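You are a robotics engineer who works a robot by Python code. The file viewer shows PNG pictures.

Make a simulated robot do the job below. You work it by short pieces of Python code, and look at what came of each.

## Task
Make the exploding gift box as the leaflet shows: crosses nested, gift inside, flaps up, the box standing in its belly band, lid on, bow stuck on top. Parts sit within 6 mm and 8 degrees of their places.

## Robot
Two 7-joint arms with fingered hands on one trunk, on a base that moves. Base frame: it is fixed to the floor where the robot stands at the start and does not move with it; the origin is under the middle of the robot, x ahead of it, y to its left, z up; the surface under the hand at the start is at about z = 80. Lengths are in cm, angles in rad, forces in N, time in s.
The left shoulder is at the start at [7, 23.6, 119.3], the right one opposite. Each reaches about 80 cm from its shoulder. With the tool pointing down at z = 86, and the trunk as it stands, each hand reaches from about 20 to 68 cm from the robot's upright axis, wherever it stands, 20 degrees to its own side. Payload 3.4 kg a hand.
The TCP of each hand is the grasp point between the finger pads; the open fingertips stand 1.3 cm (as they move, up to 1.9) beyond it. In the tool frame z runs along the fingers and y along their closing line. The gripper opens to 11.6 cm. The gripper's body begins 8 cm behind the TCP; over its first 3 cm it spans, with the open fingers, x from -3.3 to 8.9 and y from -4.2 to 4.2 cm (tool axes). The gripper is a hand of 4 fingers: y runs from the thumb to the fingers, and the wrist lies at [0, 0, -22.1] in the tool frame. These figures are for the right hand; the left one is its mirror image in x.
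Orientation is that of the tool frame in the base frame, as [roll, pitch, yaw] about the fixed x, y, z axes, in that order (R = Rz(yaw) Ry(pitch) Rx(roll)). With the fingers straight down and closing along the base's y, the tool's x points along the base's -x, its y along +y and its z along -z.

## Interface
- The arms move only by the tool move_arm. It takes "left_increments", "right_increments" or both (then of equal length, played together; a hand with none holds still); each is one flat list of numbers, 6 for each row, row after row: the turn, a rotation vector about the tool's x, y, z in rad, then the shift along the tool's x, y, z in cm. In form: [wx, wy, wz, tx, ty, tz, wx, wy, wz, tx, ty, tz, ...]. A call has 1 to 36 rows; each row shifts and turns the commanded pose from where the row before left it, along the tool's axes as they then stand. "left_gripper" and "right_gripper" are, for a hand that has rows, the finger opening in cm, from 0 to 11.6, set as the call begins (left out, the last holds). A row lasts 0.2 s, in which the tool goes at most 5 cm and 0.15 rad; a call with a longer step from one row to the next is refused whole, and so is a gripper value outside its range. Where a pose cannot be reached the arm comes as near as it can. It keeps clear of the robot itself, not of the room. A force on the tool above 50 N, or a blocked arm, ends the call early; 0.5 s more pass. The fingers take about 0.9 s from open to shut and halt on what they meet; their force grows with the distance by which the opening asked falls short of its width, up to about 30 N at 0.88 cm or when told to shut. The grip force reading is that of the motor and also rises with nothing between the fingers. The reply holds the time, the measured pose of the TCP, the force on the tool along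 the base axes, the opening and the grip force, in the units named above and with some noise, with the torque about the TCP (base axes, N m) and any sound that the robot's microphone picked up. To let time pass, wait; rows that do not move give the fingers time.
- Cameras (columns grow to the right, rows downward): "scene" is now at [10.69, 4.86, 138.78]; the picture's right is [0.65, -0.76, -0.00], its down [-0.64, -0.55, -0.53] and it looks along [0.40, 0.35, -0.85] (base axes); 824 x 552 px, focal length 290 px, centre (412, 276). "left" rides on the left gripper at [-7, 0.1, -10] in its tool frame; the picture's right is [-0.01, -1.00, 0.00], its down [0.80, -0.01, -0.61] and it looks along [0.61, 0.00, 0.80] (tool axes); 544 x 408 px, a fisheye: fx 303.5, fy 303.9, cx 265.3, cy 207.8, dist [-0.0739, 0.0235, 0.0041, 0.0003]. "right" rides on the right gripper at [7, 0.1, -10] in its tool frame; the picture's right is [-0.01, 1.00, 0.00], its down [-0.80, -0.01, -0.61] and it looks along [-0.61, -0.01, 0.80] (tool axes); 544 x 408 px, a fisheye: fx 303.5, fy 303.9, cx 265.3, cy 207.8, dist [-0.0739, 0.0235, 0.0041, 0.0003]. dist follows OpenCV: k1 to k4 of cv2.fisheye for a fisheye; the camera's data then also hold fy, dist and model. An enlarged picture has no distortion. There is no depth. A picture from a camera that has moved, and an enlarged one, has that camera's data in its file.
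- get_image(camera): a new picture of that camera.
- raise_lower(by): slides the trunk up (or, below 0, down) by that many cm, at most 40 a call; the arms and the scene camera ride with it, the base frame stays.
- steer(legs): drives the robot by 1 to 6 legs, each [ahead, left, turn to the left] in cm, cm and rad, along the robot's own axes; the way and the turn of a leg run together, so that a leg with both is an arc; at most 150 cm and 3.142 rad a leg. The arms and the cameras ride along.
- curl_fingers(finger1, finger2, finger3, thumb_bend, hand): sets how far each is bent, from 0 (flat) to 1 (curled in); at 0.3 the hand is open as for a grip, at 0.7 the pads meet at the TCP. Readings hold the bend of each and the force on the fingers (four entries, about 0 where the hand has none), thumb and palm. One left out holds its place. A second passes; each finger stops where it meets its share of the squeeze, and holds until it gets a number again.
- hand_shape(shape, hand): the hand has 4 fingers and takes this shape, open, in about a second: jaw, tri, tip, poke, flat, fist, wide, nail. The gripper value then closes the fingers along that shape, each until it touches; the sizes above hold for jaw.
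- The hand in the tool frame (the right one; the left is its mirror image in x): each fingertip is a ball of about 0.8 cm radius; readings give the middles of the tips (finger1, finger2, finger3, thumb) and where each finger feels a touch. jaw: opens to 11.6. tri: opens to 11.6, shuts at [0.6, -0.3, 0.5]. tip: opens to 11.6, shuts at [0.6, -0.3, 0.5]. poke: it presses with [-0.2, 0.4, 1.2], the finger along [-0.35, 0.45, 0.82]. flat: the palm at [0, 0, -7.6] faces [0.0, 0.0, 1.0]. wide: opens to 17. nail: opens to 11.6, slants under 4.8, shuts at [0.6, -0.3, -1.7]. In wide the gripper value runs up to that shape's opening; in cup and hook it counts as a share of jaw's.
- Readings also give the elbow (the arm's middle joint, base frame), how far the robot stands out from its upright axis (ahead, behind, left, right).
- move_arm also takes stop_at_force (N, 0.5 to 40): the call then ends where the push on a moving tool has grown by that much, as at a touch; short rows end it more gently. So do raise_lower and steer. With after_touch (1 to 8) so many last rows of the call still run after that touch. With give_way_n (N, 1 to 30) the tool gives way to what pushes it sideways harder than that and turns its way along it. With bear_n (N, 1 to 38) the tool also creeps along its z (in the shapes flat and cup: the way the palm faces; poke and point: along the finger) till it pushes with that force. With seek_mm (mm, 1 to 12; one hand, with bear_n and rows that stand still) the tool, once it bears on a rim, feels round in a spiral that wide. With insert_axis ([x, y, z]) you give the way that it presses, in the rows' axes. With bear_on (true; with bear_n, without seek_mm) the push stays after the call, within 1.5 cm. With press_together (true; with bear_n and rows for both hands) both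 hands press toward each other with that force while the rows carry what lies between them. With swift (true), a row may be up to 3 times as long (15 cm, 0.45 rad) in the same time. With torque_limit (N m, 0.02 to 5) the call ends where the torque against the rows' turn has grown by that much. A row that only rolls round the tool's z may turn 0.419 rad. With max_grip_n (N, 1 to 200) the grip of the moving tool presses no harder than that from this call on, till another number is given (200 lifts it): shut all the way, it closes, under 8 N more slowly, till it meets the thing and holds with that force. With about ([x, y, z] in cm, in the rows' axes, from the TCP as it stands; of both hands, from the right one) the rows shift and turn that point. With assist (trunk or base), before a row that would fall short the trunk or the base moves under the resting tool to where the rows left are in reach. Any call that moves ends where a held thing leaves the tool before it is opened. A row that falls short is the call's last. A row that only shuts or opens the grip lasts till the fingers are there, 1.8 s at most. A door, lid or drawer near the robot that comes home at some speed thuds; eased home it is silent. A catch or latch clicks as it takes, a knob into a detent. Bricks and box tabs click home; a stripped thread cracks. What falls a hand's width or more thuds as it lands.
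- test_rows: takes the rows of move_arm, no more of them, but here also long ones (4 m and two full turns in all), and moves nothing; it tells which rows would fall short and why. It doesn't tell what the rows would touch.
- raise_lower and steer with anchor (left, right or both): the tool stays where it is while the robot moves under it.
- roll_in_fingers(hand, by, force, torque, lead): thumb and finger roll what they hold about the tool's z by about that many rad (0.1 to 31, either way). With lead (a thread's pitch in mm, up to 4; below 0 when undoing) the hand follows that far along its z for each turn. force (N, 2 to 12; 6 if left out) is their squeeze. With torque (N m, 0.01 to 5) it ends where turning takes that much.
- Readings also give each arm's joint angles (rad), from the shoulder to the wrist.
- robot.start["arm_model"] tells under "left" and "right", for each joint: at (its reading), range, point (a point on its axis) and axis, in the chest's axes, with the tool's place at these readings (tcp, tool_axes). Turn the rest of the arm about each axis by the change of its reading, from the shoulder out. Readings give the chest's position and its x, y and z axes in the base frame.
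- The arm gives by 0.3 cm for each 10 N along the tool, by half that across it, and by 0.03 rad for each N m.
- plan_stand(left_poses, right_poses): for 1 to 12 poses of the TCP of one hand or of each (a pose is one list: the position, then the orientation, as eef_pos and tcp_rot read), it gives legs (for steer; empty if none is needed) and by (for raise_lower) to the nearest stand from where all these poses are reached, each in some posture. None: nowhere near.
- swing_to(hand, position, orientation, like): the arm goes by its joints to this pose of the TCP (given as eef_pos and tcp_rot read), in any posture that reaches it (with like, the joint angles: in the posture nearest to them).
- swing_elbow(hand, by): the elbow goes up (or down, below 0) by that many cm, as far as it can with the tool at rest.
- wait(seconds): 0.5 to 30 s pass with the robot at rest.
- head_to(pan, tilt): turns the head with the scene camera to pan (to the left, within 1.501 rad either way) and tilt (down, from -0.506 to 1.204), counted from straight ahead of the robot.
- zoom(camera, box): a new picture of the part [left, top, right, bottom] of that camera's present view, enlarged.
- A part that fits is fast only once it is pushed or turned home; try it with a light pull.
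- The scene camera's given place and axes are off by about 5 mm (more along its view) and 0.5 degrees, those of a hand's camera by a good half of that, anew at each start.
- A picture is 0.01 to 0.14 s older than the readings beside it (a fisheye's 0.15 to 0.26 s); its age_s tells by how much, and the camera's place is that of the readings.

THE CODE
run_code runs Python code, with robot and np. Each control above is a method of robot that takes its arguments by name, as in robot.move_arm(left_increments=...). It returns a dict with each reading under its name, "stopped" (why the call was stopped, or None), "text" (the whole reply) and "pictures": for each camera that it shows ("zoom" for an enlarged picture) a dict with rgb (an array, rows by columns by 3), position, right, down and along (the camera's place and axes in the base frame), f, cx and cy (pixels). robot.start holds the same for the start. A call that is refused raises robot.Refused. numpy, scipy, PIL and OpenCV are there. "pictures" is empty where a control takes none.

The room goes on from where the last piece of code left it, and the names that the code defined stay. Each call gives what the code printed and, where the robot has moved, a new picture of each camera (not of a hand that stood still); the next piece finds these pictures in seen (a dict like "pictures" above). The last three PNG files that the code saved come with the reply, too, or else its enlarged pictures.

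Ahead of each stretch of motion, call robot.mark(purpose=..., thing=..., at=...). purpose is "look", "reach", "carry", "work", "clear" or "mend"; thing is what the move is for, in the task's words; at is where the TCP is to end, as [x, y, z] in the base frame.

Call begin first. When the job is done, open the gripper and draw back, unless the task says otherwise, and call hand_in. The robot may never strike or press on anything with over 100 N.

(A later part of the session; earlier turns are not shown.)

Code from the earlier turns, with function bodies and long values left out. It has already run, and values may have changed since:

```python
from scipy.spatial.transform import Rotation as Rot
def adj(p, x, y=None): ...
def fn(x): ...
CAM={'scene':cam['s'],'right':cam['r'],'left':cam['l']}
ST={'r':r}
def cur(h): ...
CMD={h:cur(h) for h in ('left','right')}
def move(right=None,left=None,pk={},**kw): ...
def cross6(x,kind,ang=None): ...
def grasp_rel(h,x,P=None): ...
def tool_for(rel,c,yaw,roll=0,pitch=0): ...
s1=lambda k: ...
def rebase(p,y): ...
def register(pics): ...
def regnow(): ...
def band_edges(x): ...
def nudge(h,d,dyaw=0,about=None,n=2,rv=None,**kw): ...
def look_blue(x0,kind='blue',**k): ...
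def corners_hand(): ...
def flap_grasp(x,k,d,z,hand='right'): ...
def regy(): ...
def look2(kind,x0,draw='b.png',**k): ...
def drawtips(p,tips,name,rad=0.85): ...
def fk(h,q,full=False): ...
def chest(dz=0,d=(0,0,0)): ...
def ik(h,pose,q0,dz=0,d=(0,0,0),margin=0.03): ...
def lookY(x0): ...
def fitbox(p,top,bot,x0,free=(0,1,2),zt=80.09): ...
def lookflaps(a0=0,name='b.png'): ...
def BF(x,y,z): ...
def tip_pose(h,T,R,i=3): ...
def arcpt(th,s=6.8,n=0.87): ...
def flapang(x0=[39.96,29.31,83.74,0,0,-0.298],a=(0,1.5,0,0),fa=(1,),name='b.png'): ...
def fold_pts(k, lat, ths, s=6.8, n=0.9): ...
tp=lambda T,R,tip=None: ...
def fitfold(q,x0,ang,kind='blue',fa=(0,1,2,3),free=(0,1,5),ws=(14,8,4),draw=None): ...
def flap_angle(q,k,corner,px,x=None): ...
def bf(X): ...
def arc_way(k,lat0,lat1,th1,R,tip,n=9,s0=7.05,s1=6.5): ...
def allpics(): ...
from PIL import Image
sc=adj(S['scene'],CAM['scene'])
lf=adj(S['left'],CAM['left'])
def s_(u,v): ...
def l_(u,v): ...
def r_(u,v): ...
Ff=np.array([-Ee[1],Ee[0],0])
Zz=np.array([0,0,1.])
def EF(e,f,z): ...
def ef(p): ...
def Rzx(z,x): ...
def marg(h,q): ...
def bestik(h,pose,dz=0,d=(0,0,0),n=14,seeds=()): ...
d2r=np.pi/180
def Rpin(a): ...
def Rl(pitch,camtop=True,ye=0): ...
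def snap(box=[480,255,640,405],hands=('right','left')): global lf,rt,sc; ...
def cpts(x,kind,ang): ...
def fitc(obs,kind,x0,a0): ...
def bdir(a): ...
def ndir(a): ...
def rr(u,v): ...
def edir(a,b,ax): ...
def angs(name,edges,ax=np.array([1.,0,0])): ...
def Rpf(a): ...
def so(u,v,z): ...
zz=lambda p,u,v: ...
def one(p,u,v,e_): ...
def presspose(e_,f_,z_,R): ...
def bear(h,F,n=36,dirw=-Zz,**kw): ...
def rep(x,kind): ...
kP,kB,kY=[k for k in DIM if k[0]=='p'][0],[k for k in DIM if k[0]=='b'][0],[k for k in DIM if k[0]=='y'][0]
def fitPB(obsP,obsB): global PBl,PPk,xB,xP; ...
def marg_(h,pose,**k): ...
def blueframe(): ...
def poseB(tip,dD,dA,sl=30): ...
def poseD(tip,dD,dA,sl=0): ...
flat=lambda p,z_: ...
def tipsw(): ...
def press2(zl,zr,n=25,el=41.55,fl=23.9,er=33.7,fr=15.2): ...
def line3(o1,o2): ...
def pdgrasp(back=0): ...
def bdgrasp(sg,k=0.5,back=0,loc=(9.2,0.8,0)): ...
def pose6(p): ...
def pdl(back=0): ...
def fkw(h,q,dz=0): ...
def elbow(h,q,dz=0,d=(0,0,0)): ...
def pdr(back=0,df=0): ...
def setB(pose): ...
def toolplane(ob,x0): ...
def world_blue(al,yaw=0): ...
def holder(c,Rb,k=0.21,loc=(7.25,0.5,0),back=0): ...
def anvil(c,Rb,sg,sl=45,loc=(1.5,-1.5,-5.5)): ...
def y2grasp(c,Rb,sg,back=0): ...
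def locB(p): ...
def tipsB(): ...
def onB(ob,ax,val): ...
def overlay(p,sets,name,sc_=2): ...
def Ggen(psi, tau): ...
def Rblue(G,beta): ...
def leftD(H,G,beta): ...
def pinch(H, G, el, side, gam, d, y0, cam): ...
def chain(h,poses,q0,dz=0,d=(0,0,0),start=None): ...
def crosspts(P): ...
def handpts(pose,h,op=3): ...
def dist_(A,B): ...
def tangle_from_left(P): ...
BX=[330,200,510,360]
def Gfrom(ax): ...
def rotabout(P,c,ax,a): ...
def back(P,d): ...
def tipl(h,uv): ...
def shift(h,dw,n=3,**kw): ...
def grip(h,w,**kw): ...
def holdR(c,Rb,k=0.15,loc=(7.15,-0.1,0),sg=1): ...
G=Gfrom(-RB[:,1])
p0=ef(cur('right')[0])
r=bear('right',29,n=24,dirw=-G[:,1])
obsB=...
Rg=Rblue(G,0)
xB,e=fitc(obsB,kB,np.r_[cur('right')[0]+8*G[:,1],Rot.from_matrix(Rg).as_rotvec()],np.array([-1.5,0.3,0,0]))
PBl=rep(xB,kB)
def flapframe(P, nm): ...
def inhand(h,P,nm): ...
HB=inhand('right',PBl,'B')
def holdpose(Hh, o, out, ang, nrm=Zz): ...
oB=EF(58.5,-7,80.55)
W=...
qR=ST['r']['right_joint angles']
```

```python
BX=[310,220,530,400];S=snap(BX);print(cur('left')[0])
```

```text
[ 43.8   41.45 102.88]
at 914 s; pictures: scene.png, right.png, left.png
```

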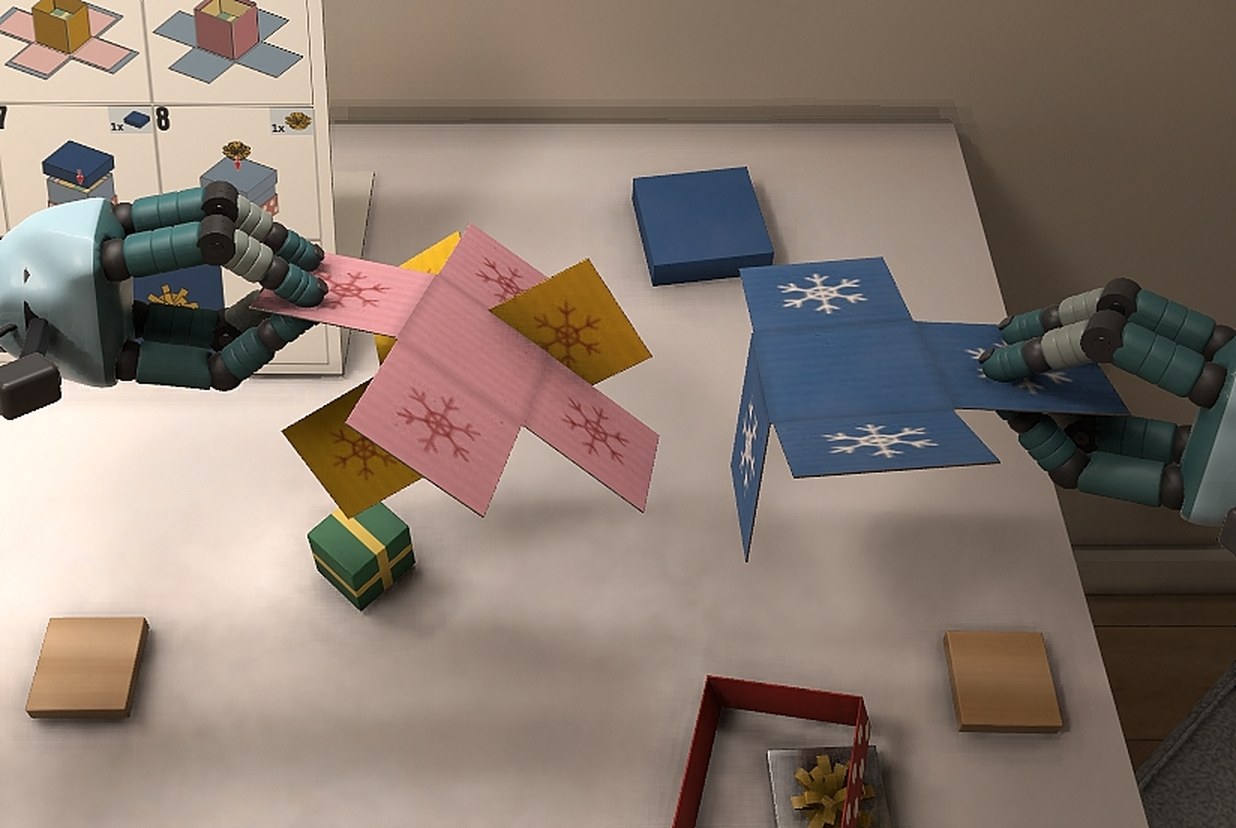

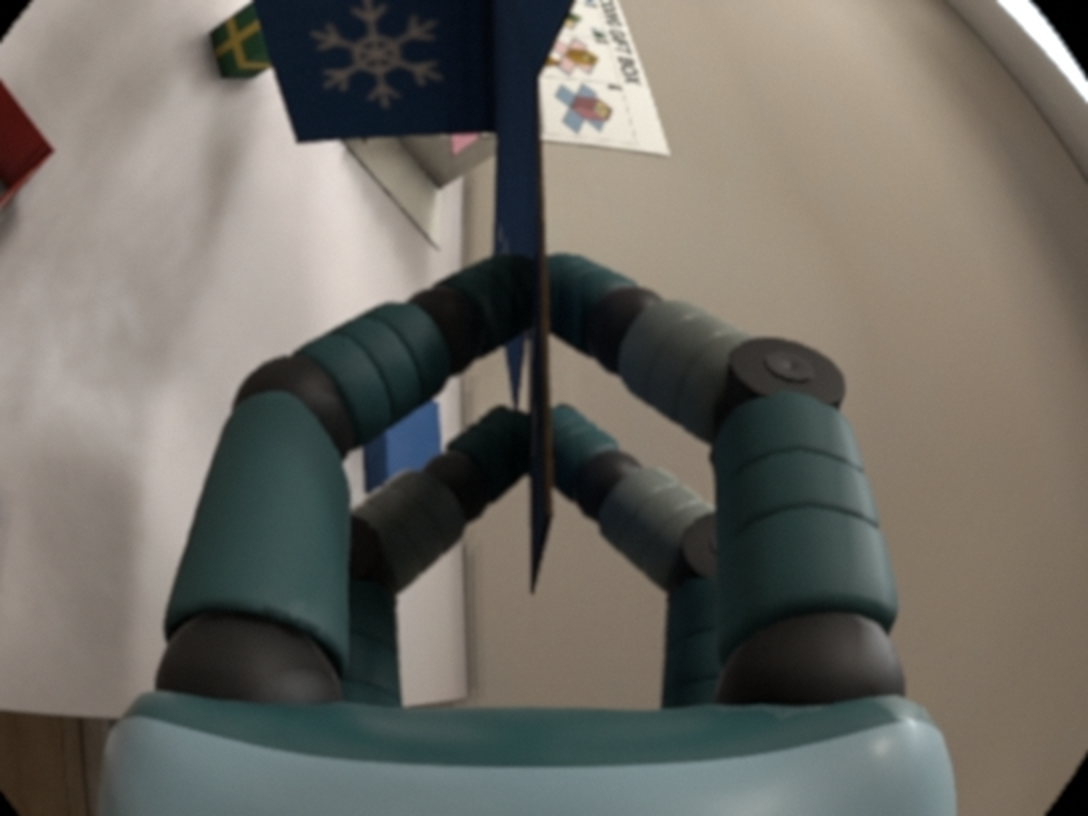

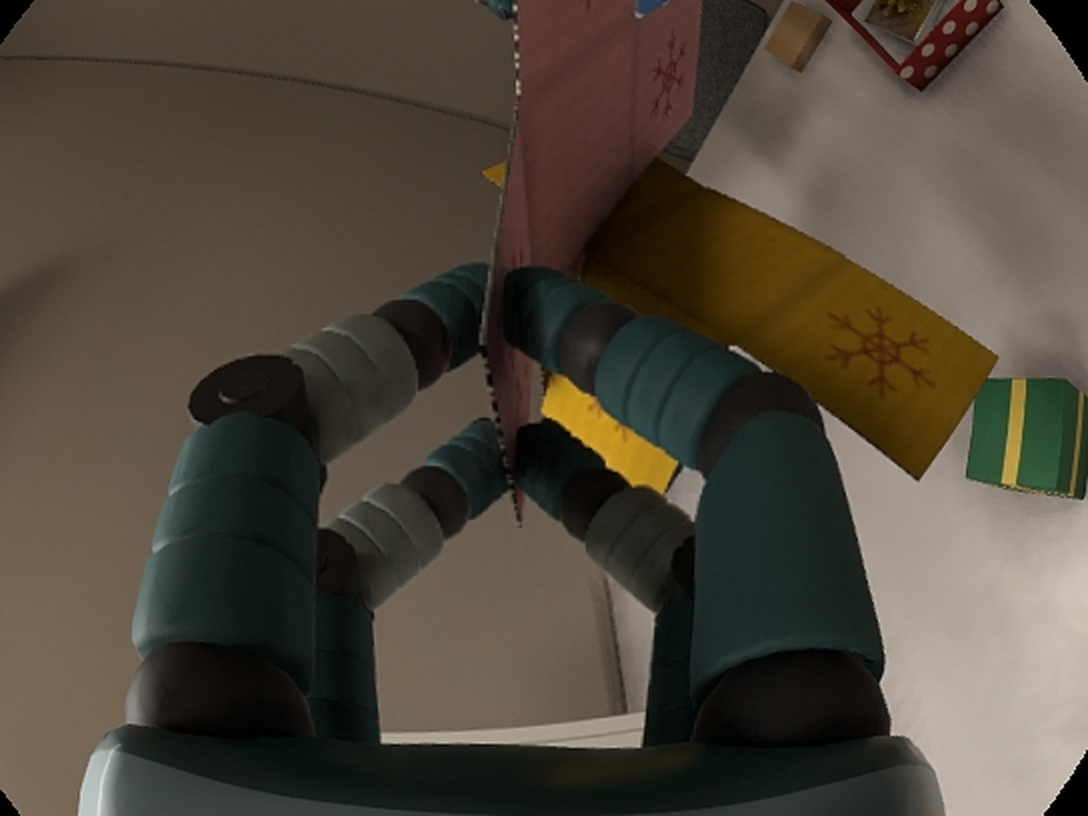

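```python
obsP={'BtA':[s_(251,305),l_(483,345)],'BtC':[l_(520,526)],'BhA':[s_(397,338)],'BhC':[s_(438,274)],'AtB':[s_(346,426)],'AtD':[s_(484,517)],'CtB':[s_(470,225)],'DhA':[s_(523,426)],'DtA':[s_(644,513)],'DtC':[s_(659,435),l_(692,115)]}
Rg=Rblue(G,145*d2r)
xP,e=fitc(obsP,kP,np.r_[cur('left')[0]-9*G[:,1]-2*Zz,Rot.from_matrix(Rg).as_rotvec()],np.array([0,0,0.6,0]));print(np.abs(e).max(1));RP=Rot.from_rotvec(xP[3:6]).as_matrix();PPk=rep(xP,kP)
obsY={'CtB':[s_(587,259),l_(482,173)],'CtD':[s_(652,356)],'AtB':[s_(282,431),l_(918,480)],'AtD':[s_(348,518),l_(997,357)],'BtC':[s_(459,232)],'AhB':[l_(729,345)]}
xY,e=fitc(obsY,kY,np.r_[xP[:3]+RP@np.array([2.6,-3.2,3.8]),Rot.from_matrix(RP@Rot.from_rotvec([0,-0.4,0]).as_matrix()@Rot.from_rotvec([np.pi/2-0.15,0,0]).as_matrix()).as_rotvec()],np.array([0.7,0,0.9,0.2]));print(np.abs(e).max(1));PY=rep(xY,kY);RY=Rot.from_rotvec(xY[3:6]).as_matrix()
print('yellow normal in pink',(RP.T@RY[:,2]).round(2),{k:(RP.T@(PY[k]-xP[:3])).round(2).tolist() for k in ('ChB','ChD','CtB','CtD','AtB','AtD','BtC','DtC')})
print('left on P_B',inhand('left',PPk,'B'))
overlay(sc,[(PY,'lime'),(PPk,'magenta')],'a.png');overlay(lf,[(PY,'lime'),(PPk,'magenta')],'b.png')
```

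```text
[0.1  0.02 0.06 0.03 0.04 0.09 0.05 0.02 0.07 0.03 0.07 0.08]
pink c [ 52.53  17.36 101.01] n [-0.25  0.57 -0.78] D [-0.38 -0.8  -0.46] ang DABC [ 2.  3. 27.  2.]
   {'DhC': [54.3, 13.8, 97.9], 'DhA': [48.0, 15.1, 100.8], 'BhC': [57.0, 19.6, 101.2], 'BhA': [50.8, 20.9, 104.1], 'DtC': [51.5, 8.3, 94.5], 'DtA': [45.3, 9.6, 97.4], 'CtD': [60.7, 12.7, 94.8], 'CtB': [63.3, 18.3, 98.0]}
[0.06 0.09 0.04 0.04 0.04 0.03 0.03 0.02 0.05]
yellow c [53.88 18.37 95.8 ] n [ 0.86  0.   -0.51] D [-0.43 -0.52 -0.74] ang DABC [ 40.   1.  64. -15.]
   {'DhC': [53.3, 14.1, 94.8], 'DhA': [51.7, 19.4, 92.1], 'BhC': [56.1, 17.4, 99.5], 'BhA': [54.4, 22.7, 96.8], 'DtC': [54.7, 11.6, 89.1], 'DtA': [53.1, 16.8, 86.4], 'CtD': [53.6, 8.7, 98.5], 'CtB': [56.3, 12.0, 103.1]}
yellow normal in pink [-0.1  -0.98  0.19] {'ChB': [-0.56, -3.82, 0.25], 'ChD': [5.14, -3.91, 2.66], 'CtB': [1.93, -3.54, -5.63], 'CtD': [7.63, -3.63, -3.22], 'AtB': [-5.4, -1.14, 11.78], 'AtD': [0.3, -1.22, 14.19], 'BtC': [-3.82, -9.37, 0.32], 'DtC': [9.3, -7.98, 5.49]}
left on P_B (array([ 5.07, -0.25,  0.19]), array([[ 0.34,  0.05, -0.94],
       [ 0.94, -0.06,  0.34],
       [-0.04, -1.  , -0.07]]))
at 914 s; pictures: a.png, b.png
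```

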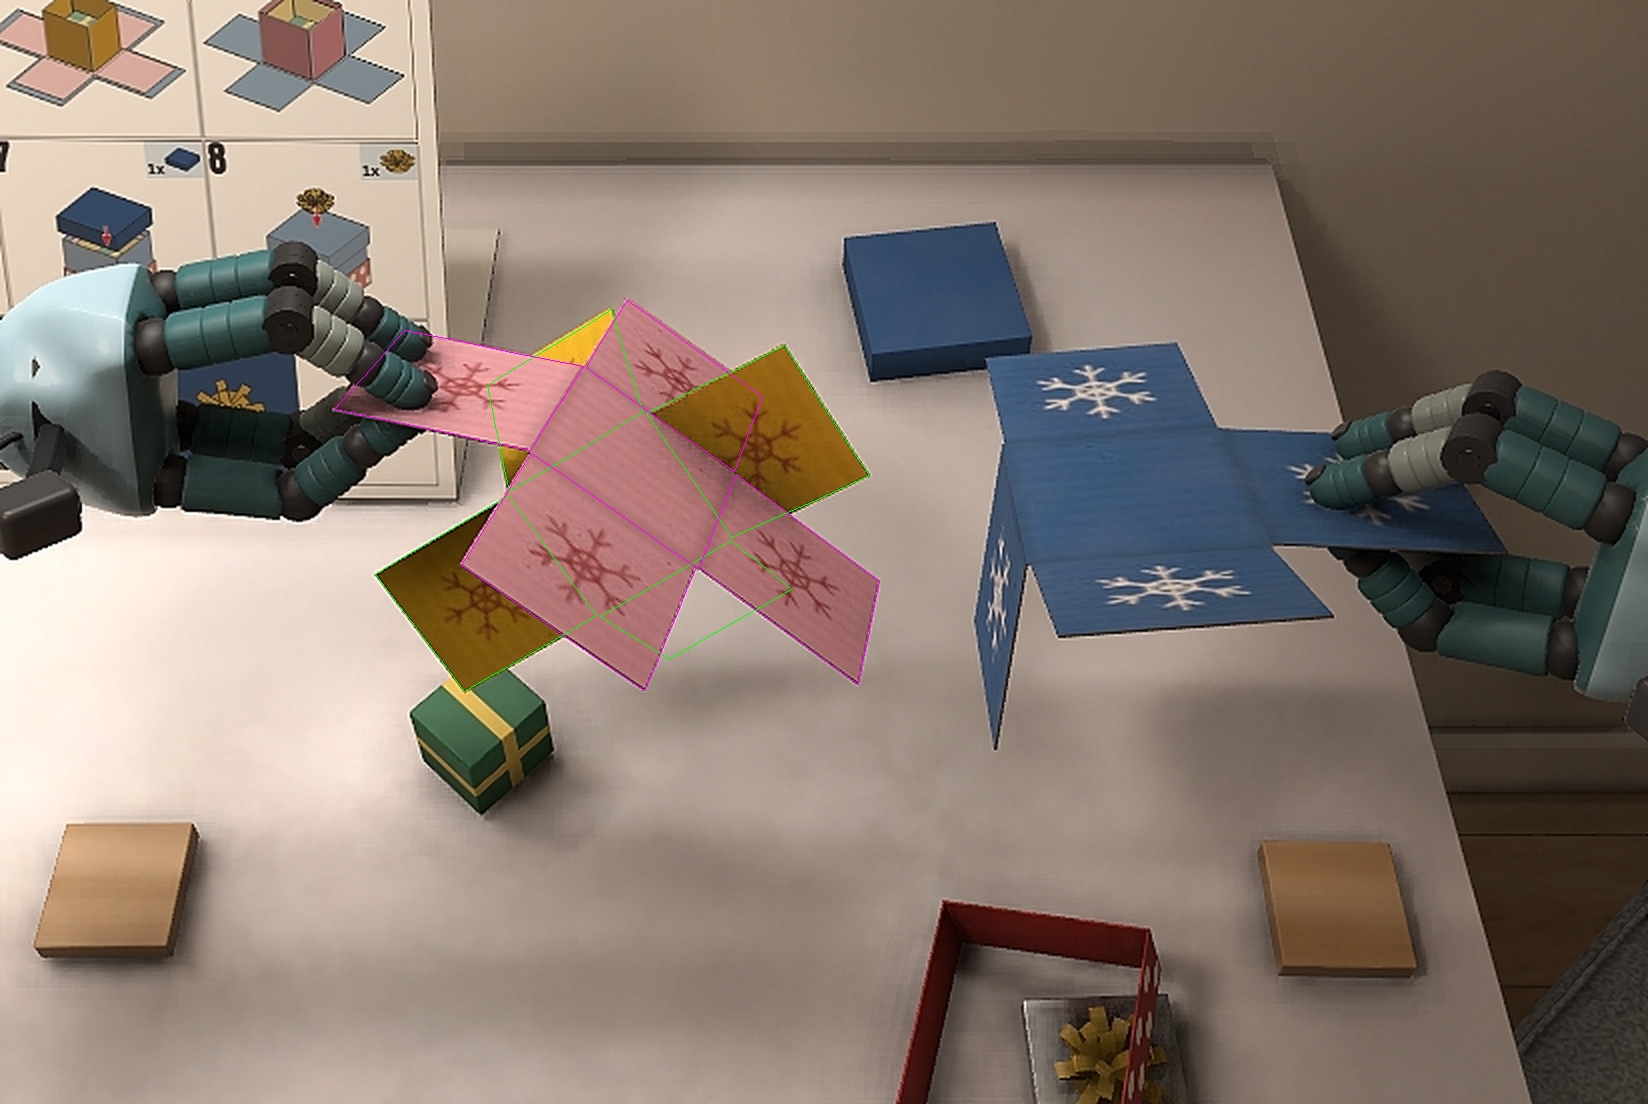

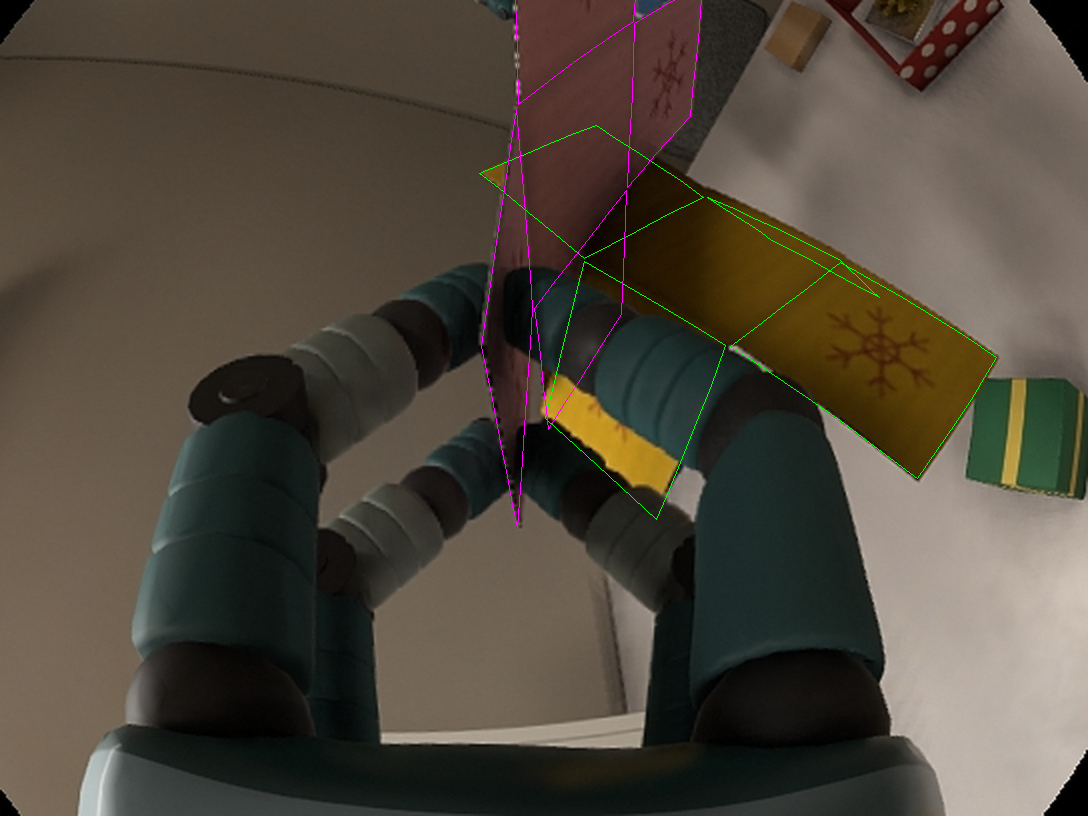

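```python
def flapgrip(P,nm,d,gam=0.,t0=0.,sg=1,tilt=0.):
    # pinch a flap from its tip; gam: the hand's back leans to +t; sg=+1: tool y along the inner normal
    o,F=flapframe(P,nm);u,t,n=F.T;z=-(u*np.cos(gam)+t*np.sin(gam));z=z*np.cos(tilt)+n*np.sin(tilt);y=sg*(n-z*(n@z));y/=np.linalg.norm(y)
    return o+d*u+t0*t,np.c_[np.cross(y,z),y,z]
oB=EF(58.5,-8,80.55)
WB=[holdpose(HB,EF(57,-2.5,90),-Ff,10*d2r),holdpose(HB,EF(58,-5.5,85.7),-Ff,30*d2r),holdpose(HB,oB+0.2*Zz+0.4*Ff,-Ff,56*d2r),holdpose(HB,oB,-Ff,102*d2r)]
c1=chain('right',WB,qR,start=cur('right'));print(*c1,sep='\n')
for w in WB: hp=handpts(w,'right',0);print((hp[0][:,2]-hp[1]).min().round(1),end=' ')
Wup=holdpose(HB,oB,-Ff,95*d2r);Wup=back(Wup,8)
for sg in (1,-1):
    Py=flapgrip(PY,'C',4.3,0,0,sg);print('\nsg',sg,ef(Py[1][:,0]).round(2),ef(Py[1][:,2]).round(2),np.linalg.norm(Rot.from_matrix(Wup[1].T@Py[1]).as_rotvec()).round(2))
    Hp=(PPk['BhC']+PPk['BhA'])/2;Ps=rotabout(Py,Hp,RP[:,1],27*d2r);print(ef(Ps[0]),ef(Ps[1][:,2]))
    print(*chain('right',[Wup,back(Py,8),Py,Ps,(Ps[0]-8*Ff,Ps[1])],c1[-1][2],start=WB[-1]),sep='\n')
```

```text
(0.35, 0.0, [0.63, 0.35, -0.47, 0.39, 2.26, -1.24, -2.24])
(0.63, 0.0, [0.58, 0.47, -0.59, 0.67, 2.07, -0.97, -2.12])
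(0.92, 0.0, [0.6, 0.58, -0.87, 0.95, 1.61, -0.64, -1.71])
(0.81, 0.0, [0.72, 0.41, -1.13, 1.16, 0.33, -1.06, -0.79])
86.2 84.4 81.6 82.1 
sg 1 [0.43 0.52 0.74] [-0.04  0.83 -0.56] 2.46
[ 56.44  11.85 103.02] [-0.23  0.5  -0.83]
(0.79, 0.0, [0.67, 0.65, -1.04, 1.62, 0.46, -1.22, -0.75])
(0.38, 0.0, [0.72, 0.19, -0.25, 1.08, 1.29, -1.63, 0.66])
(0.47, 0.0, [0.7, 0.07, -0.32, 0.97, 1.22, -1.48, 0.62])
(0.3, 0.0, [1.18, -0.1, -0.53, 0.45, 1.03, -1.66, 0.62])
(0.3, 0.0, [1.13, 0.15, -0.73, 0.64, 1.29, -1.71, 0.61])

sg -1 [-0.43 -0.52 -0.74] [-0.04  0.83 -0.56] 1.39
[ 56.44  11.85 103.02] [-0.23  0.5  -0.83]
(0.79, 0.0, [0.67, 0.65, -1.04, 1.62, 0.46, -1.22, -0.75])
(0.54, 0.0, [0.86, 0.44, -0.74, 1.08, 1.75, -1.37, -2.46])
(0.5, 0.0, [0.84, 0.28, -0.8, 0.97, 1.68, -1.25, -2.5])
(0.39, 0.0, [1.25, -0.02, -1.01, 0.45, 1.51, -1.56, -2.49])
(0.38, 0.0, [1.2, 0.21, -0.98, 0.64, 1.53, -1.63, -2.52])
at 914 s; pictures: none, as the robot has not moved
```

```python
robot.mark(purpose='mend',thing='blue cross',at=list(map(float,WB[-1][0])))
r=robot.raise_lower(by=-8,anchor='left');ST['r']=r;print(r['stopped'],r['chest position'],r['left_eef_pos'],r['right_eef_pos'],r['left_finger forces'])
CMD['right']=cur('right');CMD['left']=cur('left')
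r=move(right=WB,pk=dict(step=2.2,rstep=0.11,blend=0.8),stop_at_force=8)
BX=[310,190,550,390];S=snap(BX)
```

```text
None [-4.42, 13.07, 124.18] [43.72, 42.29, 102.95] [49.58, 8.5, 94.68] [24.6, 24.2, 23.9, 0.0, 25.0, 0.0]
t 924.6 stopped None
right pos [58.11, 11.78, 84.33] rot [-2.9, 0.48, -2.681] F [0.4, -0.5, 0.1] T [0.01, 0.01, 0.01] w 0.0 gf 30.0 ff [29.6, 27.7, 28.2, 0.0, 29.1, 0.0]
   tips [[1.87, 0.59, 0.44], [-1.93, 0.53, 0.38], [-1.94, -0.5, 0.42], [1.95, -0.3, 0.28]] q [0.859, 0.569, -1.208, 1.45, 0.485, -1.243, -0.744] elbow [31.04, -13.7, 109.16]
  + left_touch : [[-1.96, 0.25, 0.46], [1.8, 0.06, 0.27], [1.89, -0.02, 0.46], [-1.88, 0.16, 0.25]]
  + right_touch : [[1.97, 0.26, 0.35], [-1.79, 0.13, 0.36], [-1.85, -0.04, 0.45], [1.91, 0.05, 0.41]]
  + right joints allow a turn about the tool's z of : [4.538, -2.793]
at 926 s; pictures: scene, right, scene.png, right.png, left.png
```

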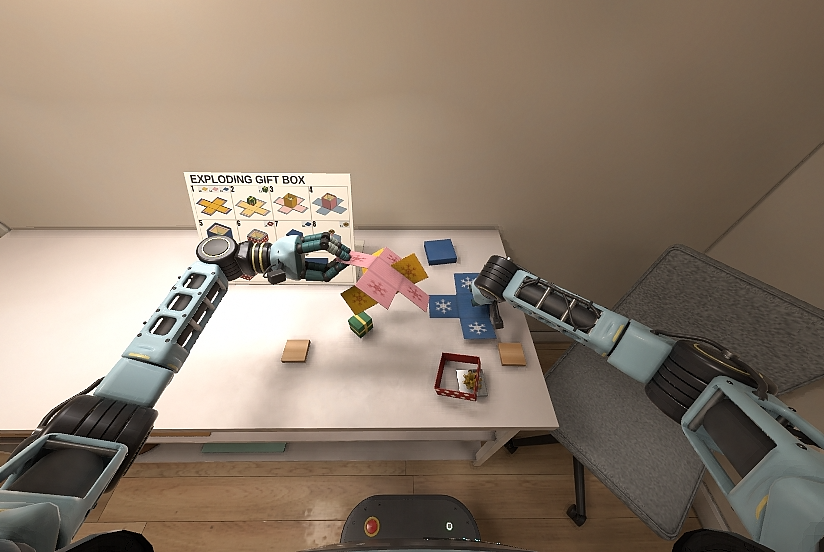

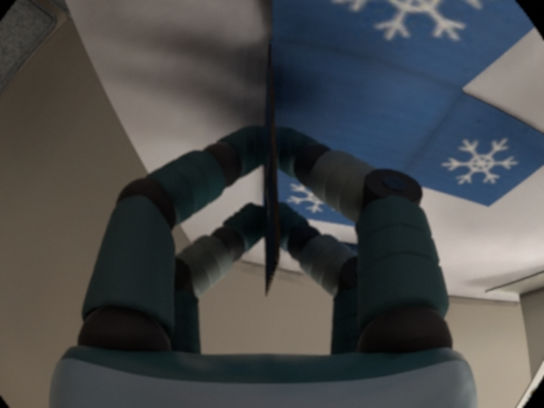

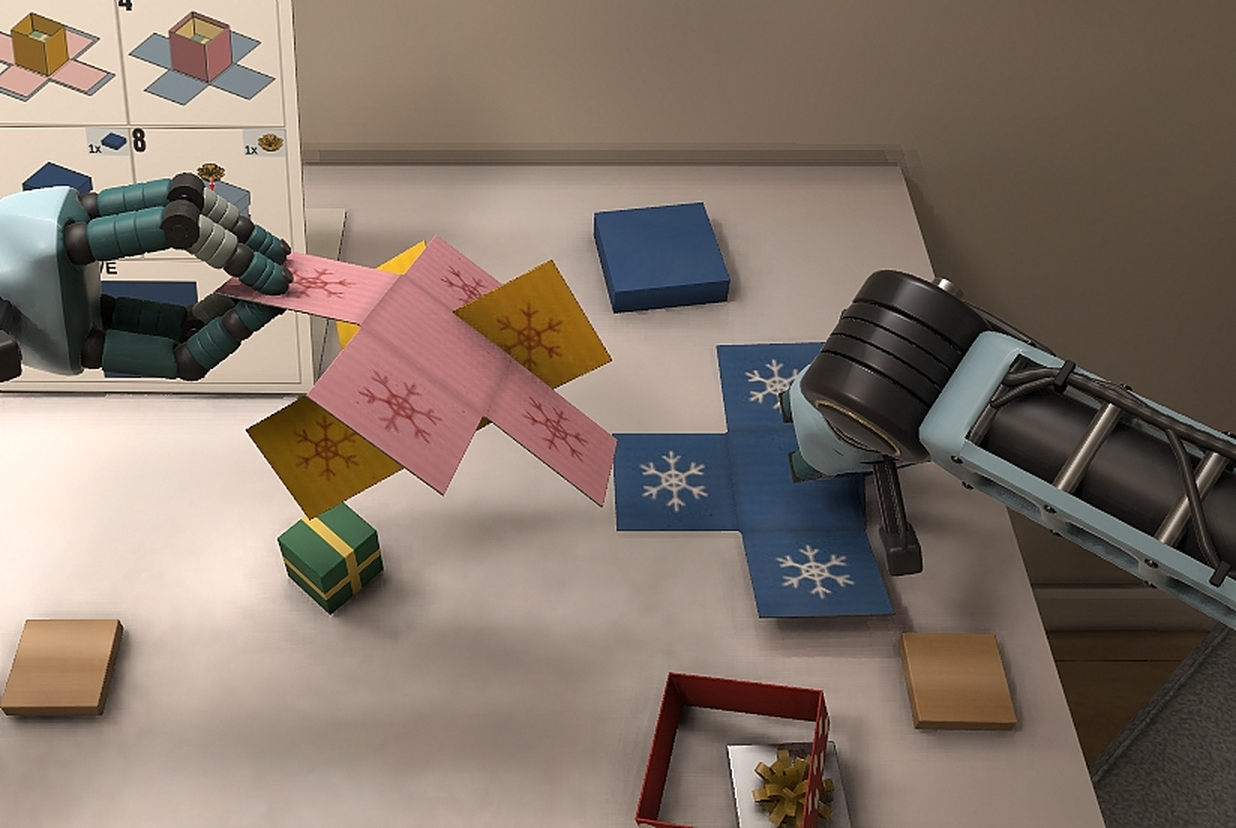

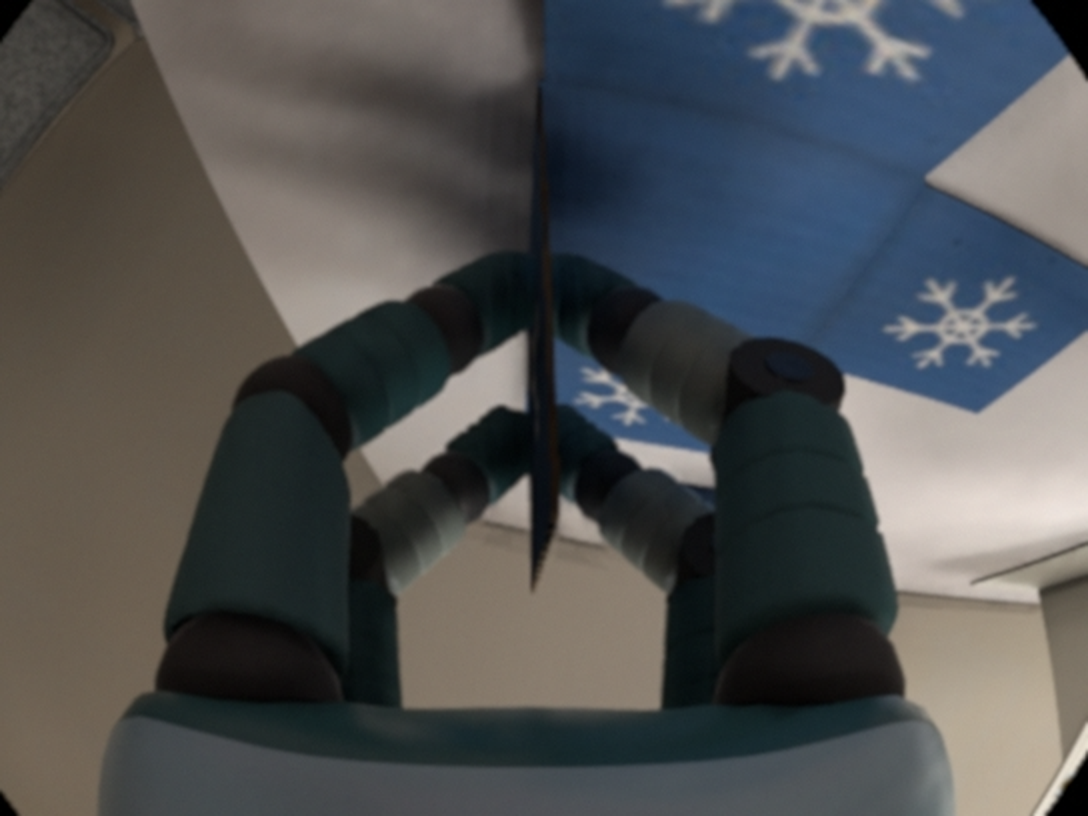

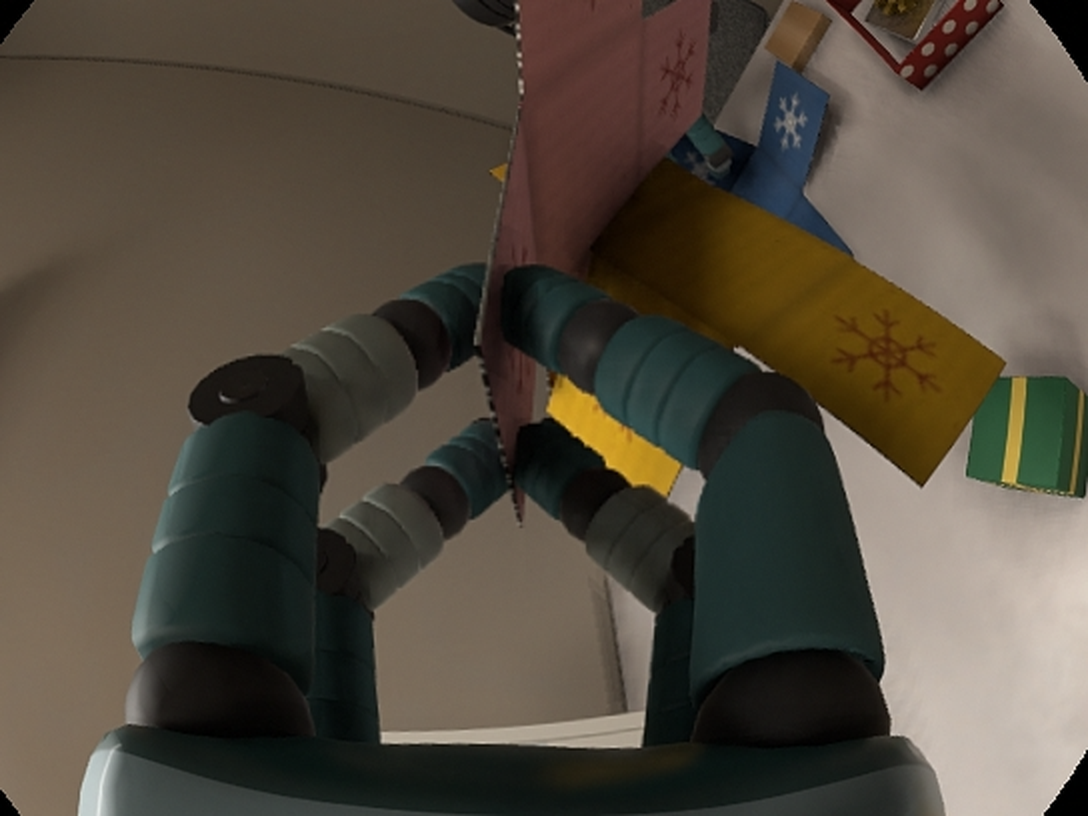

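```python
Py=flapgrip(PY,'C',4.3,0,0,-1);Py0=back(Py,6.5)
robot.mark(purpose='clear',thing='blue cross',at=list(map(float,Py0[0])))
r=robot.move_arm(right_increments=[0.]*6,right_gripper=3.0);ST['r']=r
Wup=back(holdpose(HB,oB,-Ff,85*d2r),7)
r=move(right=[Wup,Py0],pk=dict(step=3,rstep=0.125,blend=1.5))
S=snap(BX)
```

```text
t 930.9 stopped None
right pos [49.99, 23.86, 103.37] rot [2.543, 0.828, -1.949] F [0.2, -0.2, 0.8] T [0.0, -0.04, 0.0] w 3.19 gf 0.1 ff [0.0, 0.1, 0.0, 0.0, 0.1, 0.0]
   tips [[1.85, 2.33, 0.42], [-1.93, 2.28, 0.51], [-1.91, -2.3, 0.41], [1.83, -2.34, 0.39]] q [0.986, 0.534, -0.845, 1.244, 1.866, -1.344, -2.29] elbow [33.13, -12.6, 112.52]
  + left_touch : [[-1.85, 0.27, 0.41], [1.81, 0.04, 0.35], [1.87, -0.04, 0.39], [-1.75, 0.16, 0.29]]
  + right joints allow a turn about the tool's z of : [5.585, -0.698]
at 932 s; pictures: scene, right, scene.png, right.png, left.png
```

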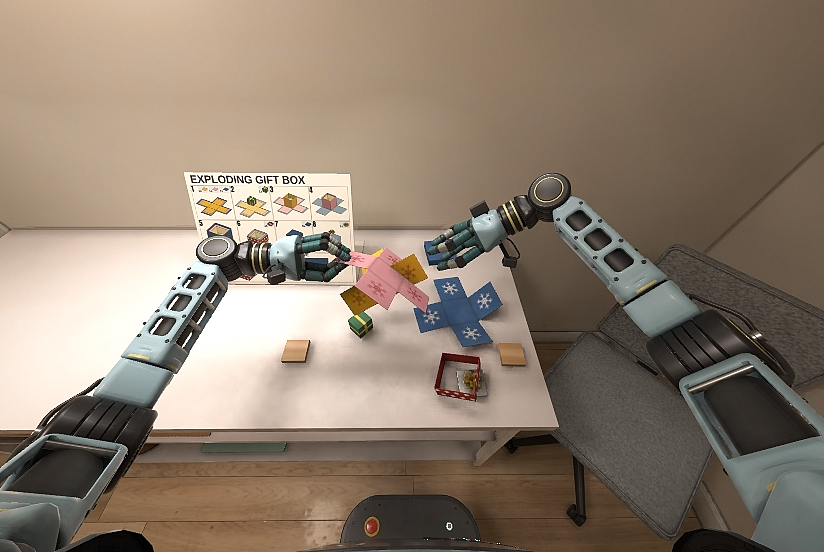

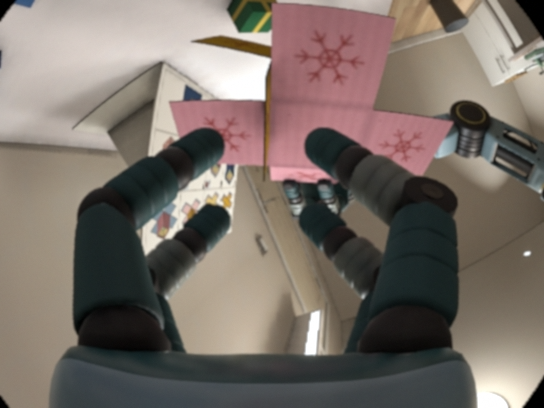

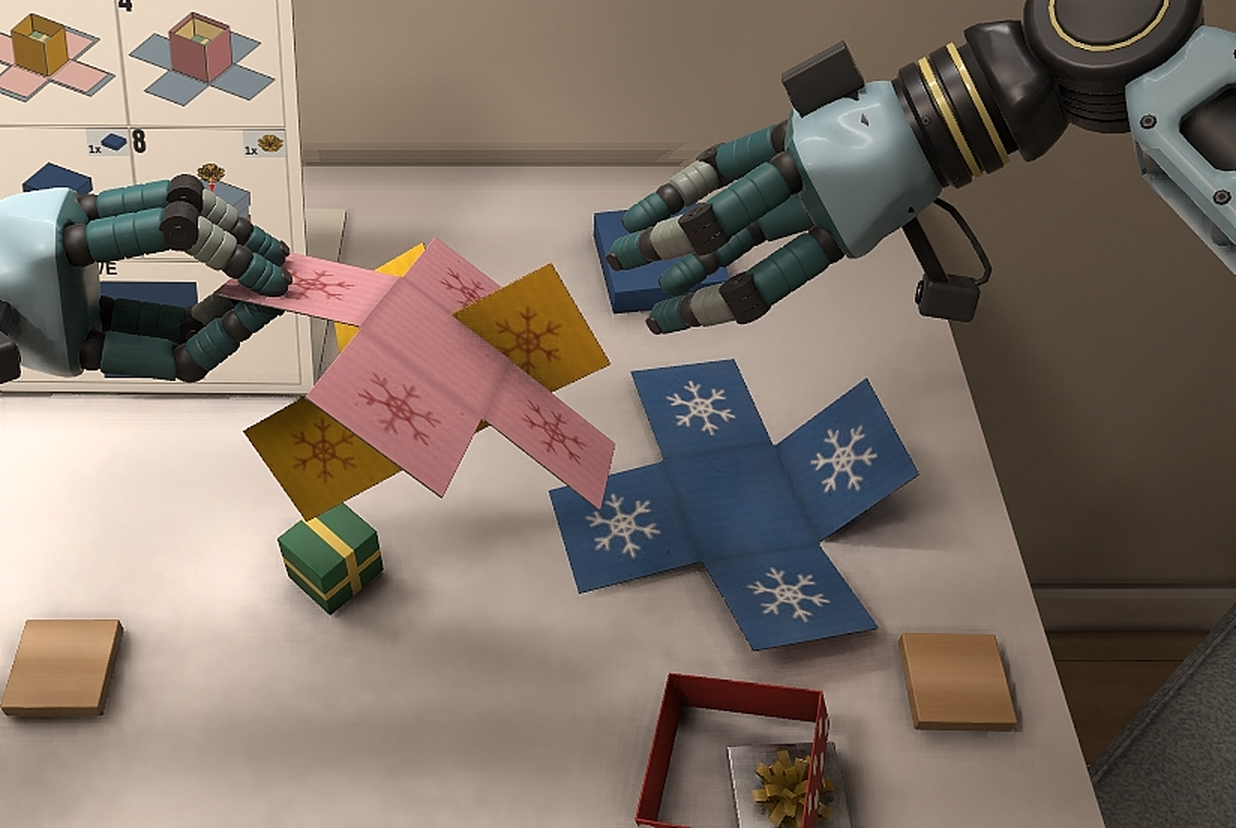

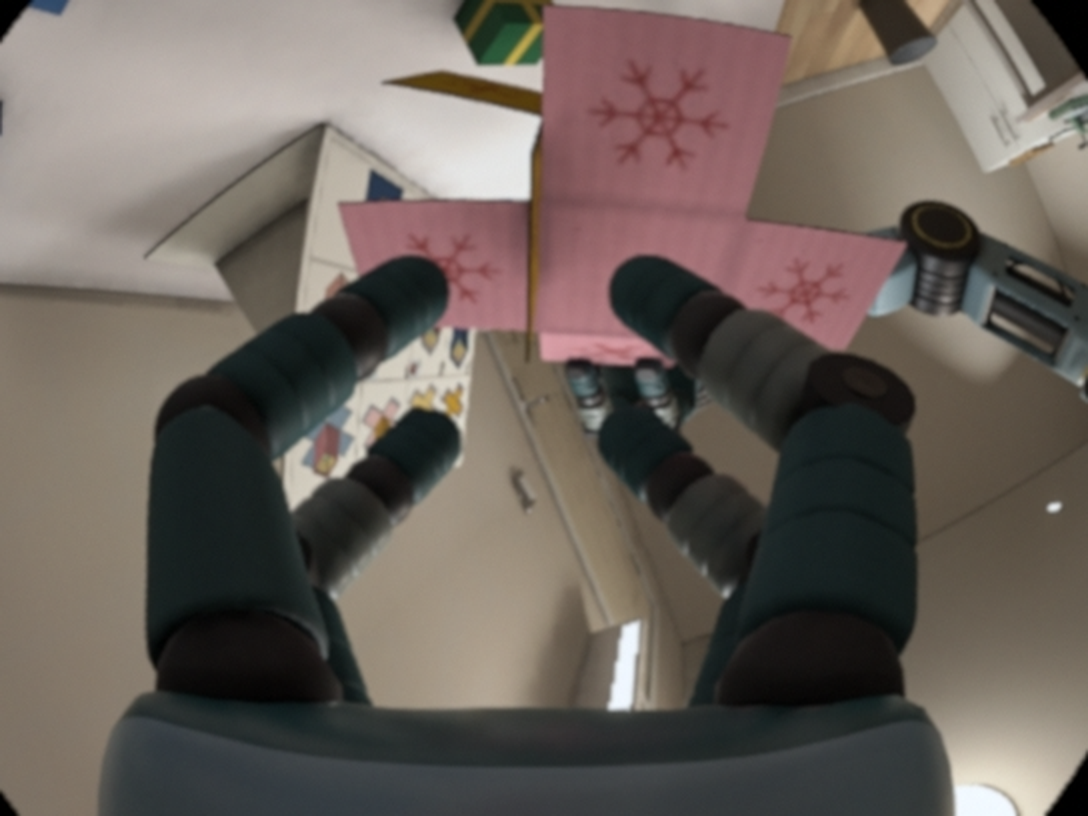

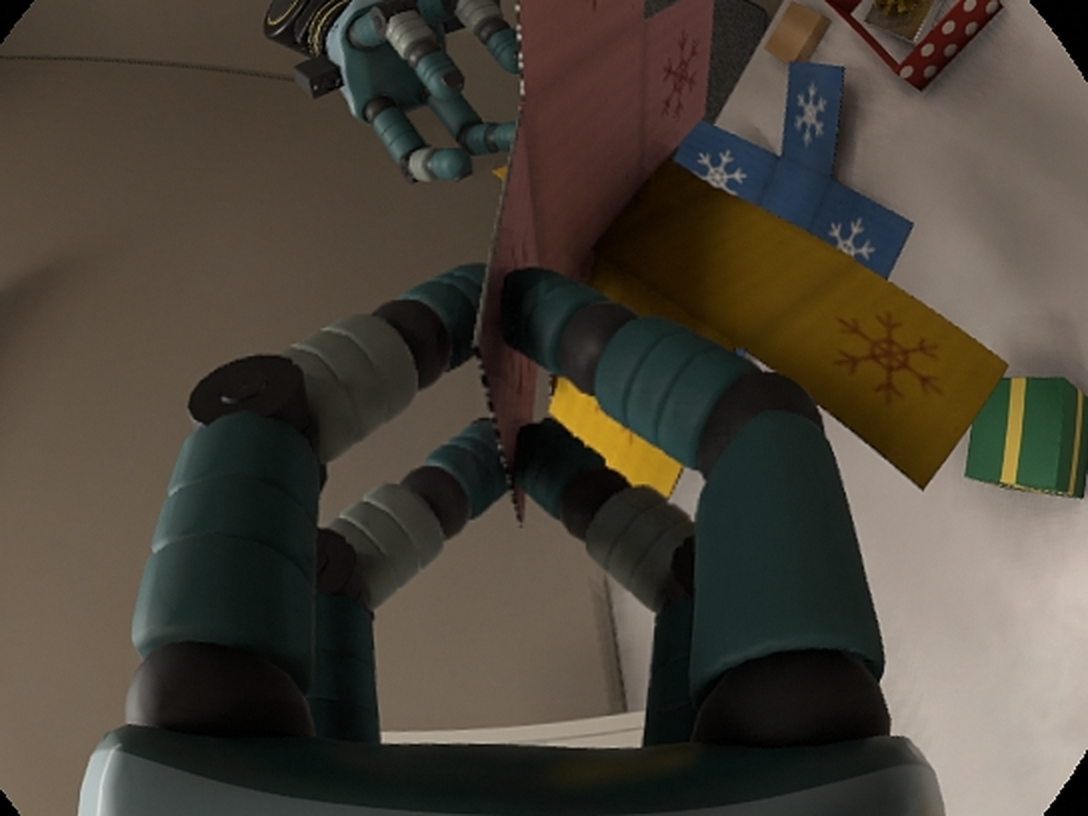

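```python
robot.mark(purpose='mend',thing='yellow cross flap',at=list(map(float,Py[0])))
r=move(right=[Py],pk=dict(step=2.5))
r=grip('right',0,max_grip_n=26)
if min(r['right_finger forces'][:3])>3:
    Hp=(PPk['BhC']+PPk['BhA'])/2;Ps=rotabout(Py,Hp,RP[:,1],28*d2r);Xp=Rot.from_rotvec(RP[:,1]*28*d2r).apply(RP[:,0]);print(ef(Xp))
    robot.mark(purpose='mend',thing='linked crosses',at=list(map(float,Ps[0]+5*Xp)))
    r=move(right=[Ps],pk=dict(step=2,rstep=0.1))
    p0=ef(cur('right')[0])
    r=bear('right',22,n=36,dirw=Xp);print(r['right_force'],r['left_force'],ef(cur('right')[0])-p0,r['left_finger forces'])
S=snap(BX)
```

```text
t 933.8 stopped None
right pos [48.15, 28.87, 99.69] rot [2.544, 0.829, -1.948] F [1.4, 0.6, 0.3] T [-0.01, 0.0, -0.03] w 3.19 gf 0.1 ff [0.0, 0.0, 0.1, 0.0, 0.0, 0.0]
   tips [[1.85, 2.33, 0.42], [-1.93, 2.28, 0.51], [-1.91, -2.3, 0.41], [1.83, -2.34, 0.39]] q [0.948, 0.415, -0.89, 1.201, 1.791, -1.244, -2.29] elbow [32.83, -9.4, 110.6]
  + left_touch : [[-1.91, 0.33, 0.42], [1.73, 0.04, 0.27], [1.91, -0.01, 0.43], [-1.81, 0.23, 0.28]]
  + right joints allow a turn about the tool's z of : [5.411, -0.698]
right w 0.02 [23.1, 22.9, 21.4, 0.1, 23.6, 0.0] F [-1.3, 1.6, 1.5] None
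[-0.22 -0.97 -0.04]
t 938.2 stopped None
right pos [49.8, 29.39, 103.33] rot [2.718, 0.407, -1.634] F [-0.2, 3.3, 1.3] T [0.08, 0.1, -0.08] w 0.02 gf 26.0 ff [24.1, 25.2, 25.0, 0.1, 23.5, 0.0]
   tips [[1.97, 0.49, 0.29], [-1.92, 0.41, 0.38], [-1.96, -0.65, 0.29], [1.78, -0.52, 0.3]] q [1.368, 0.079, -1.077, 0.646, 1.646, -1.658, -2.32] elbow [34.93, 0.93, 120.36]
  + left_touch : [[-1.91, 0.33, 0.42], [1.81, 0.0, 0.24], [1.86, -0.11, 0.4], [-1.83, 0.19, 0.31]]
  + right_touch : [[1.88, 0.03, 0.36], [-1.78, -0.14, 0.41], [-1.93, -0.23, 0.31], [1.79, -0.03, 0.31]]
  + right joints allow a turn about the tool's z of : [5.236, -0.524]
t 946.1 None ef [ 55.53   8.54 103.15] F [-5.69, 13.21, 1.31] ff [23.4, 25.8, 22.7, 0.0, 21.3, 0.0] otherF [5.59, -13.3, -1.4]
[-6.3, 13.0, 1.5] [6.1, -12.9, -1.2] [-1.06 -3.36 -0.18] [20.9, 21.8, 21.4, 0.0, 21.1, 0.0]
at 947 s; pictures: scene, right, scene.png, right.png, left.png
```

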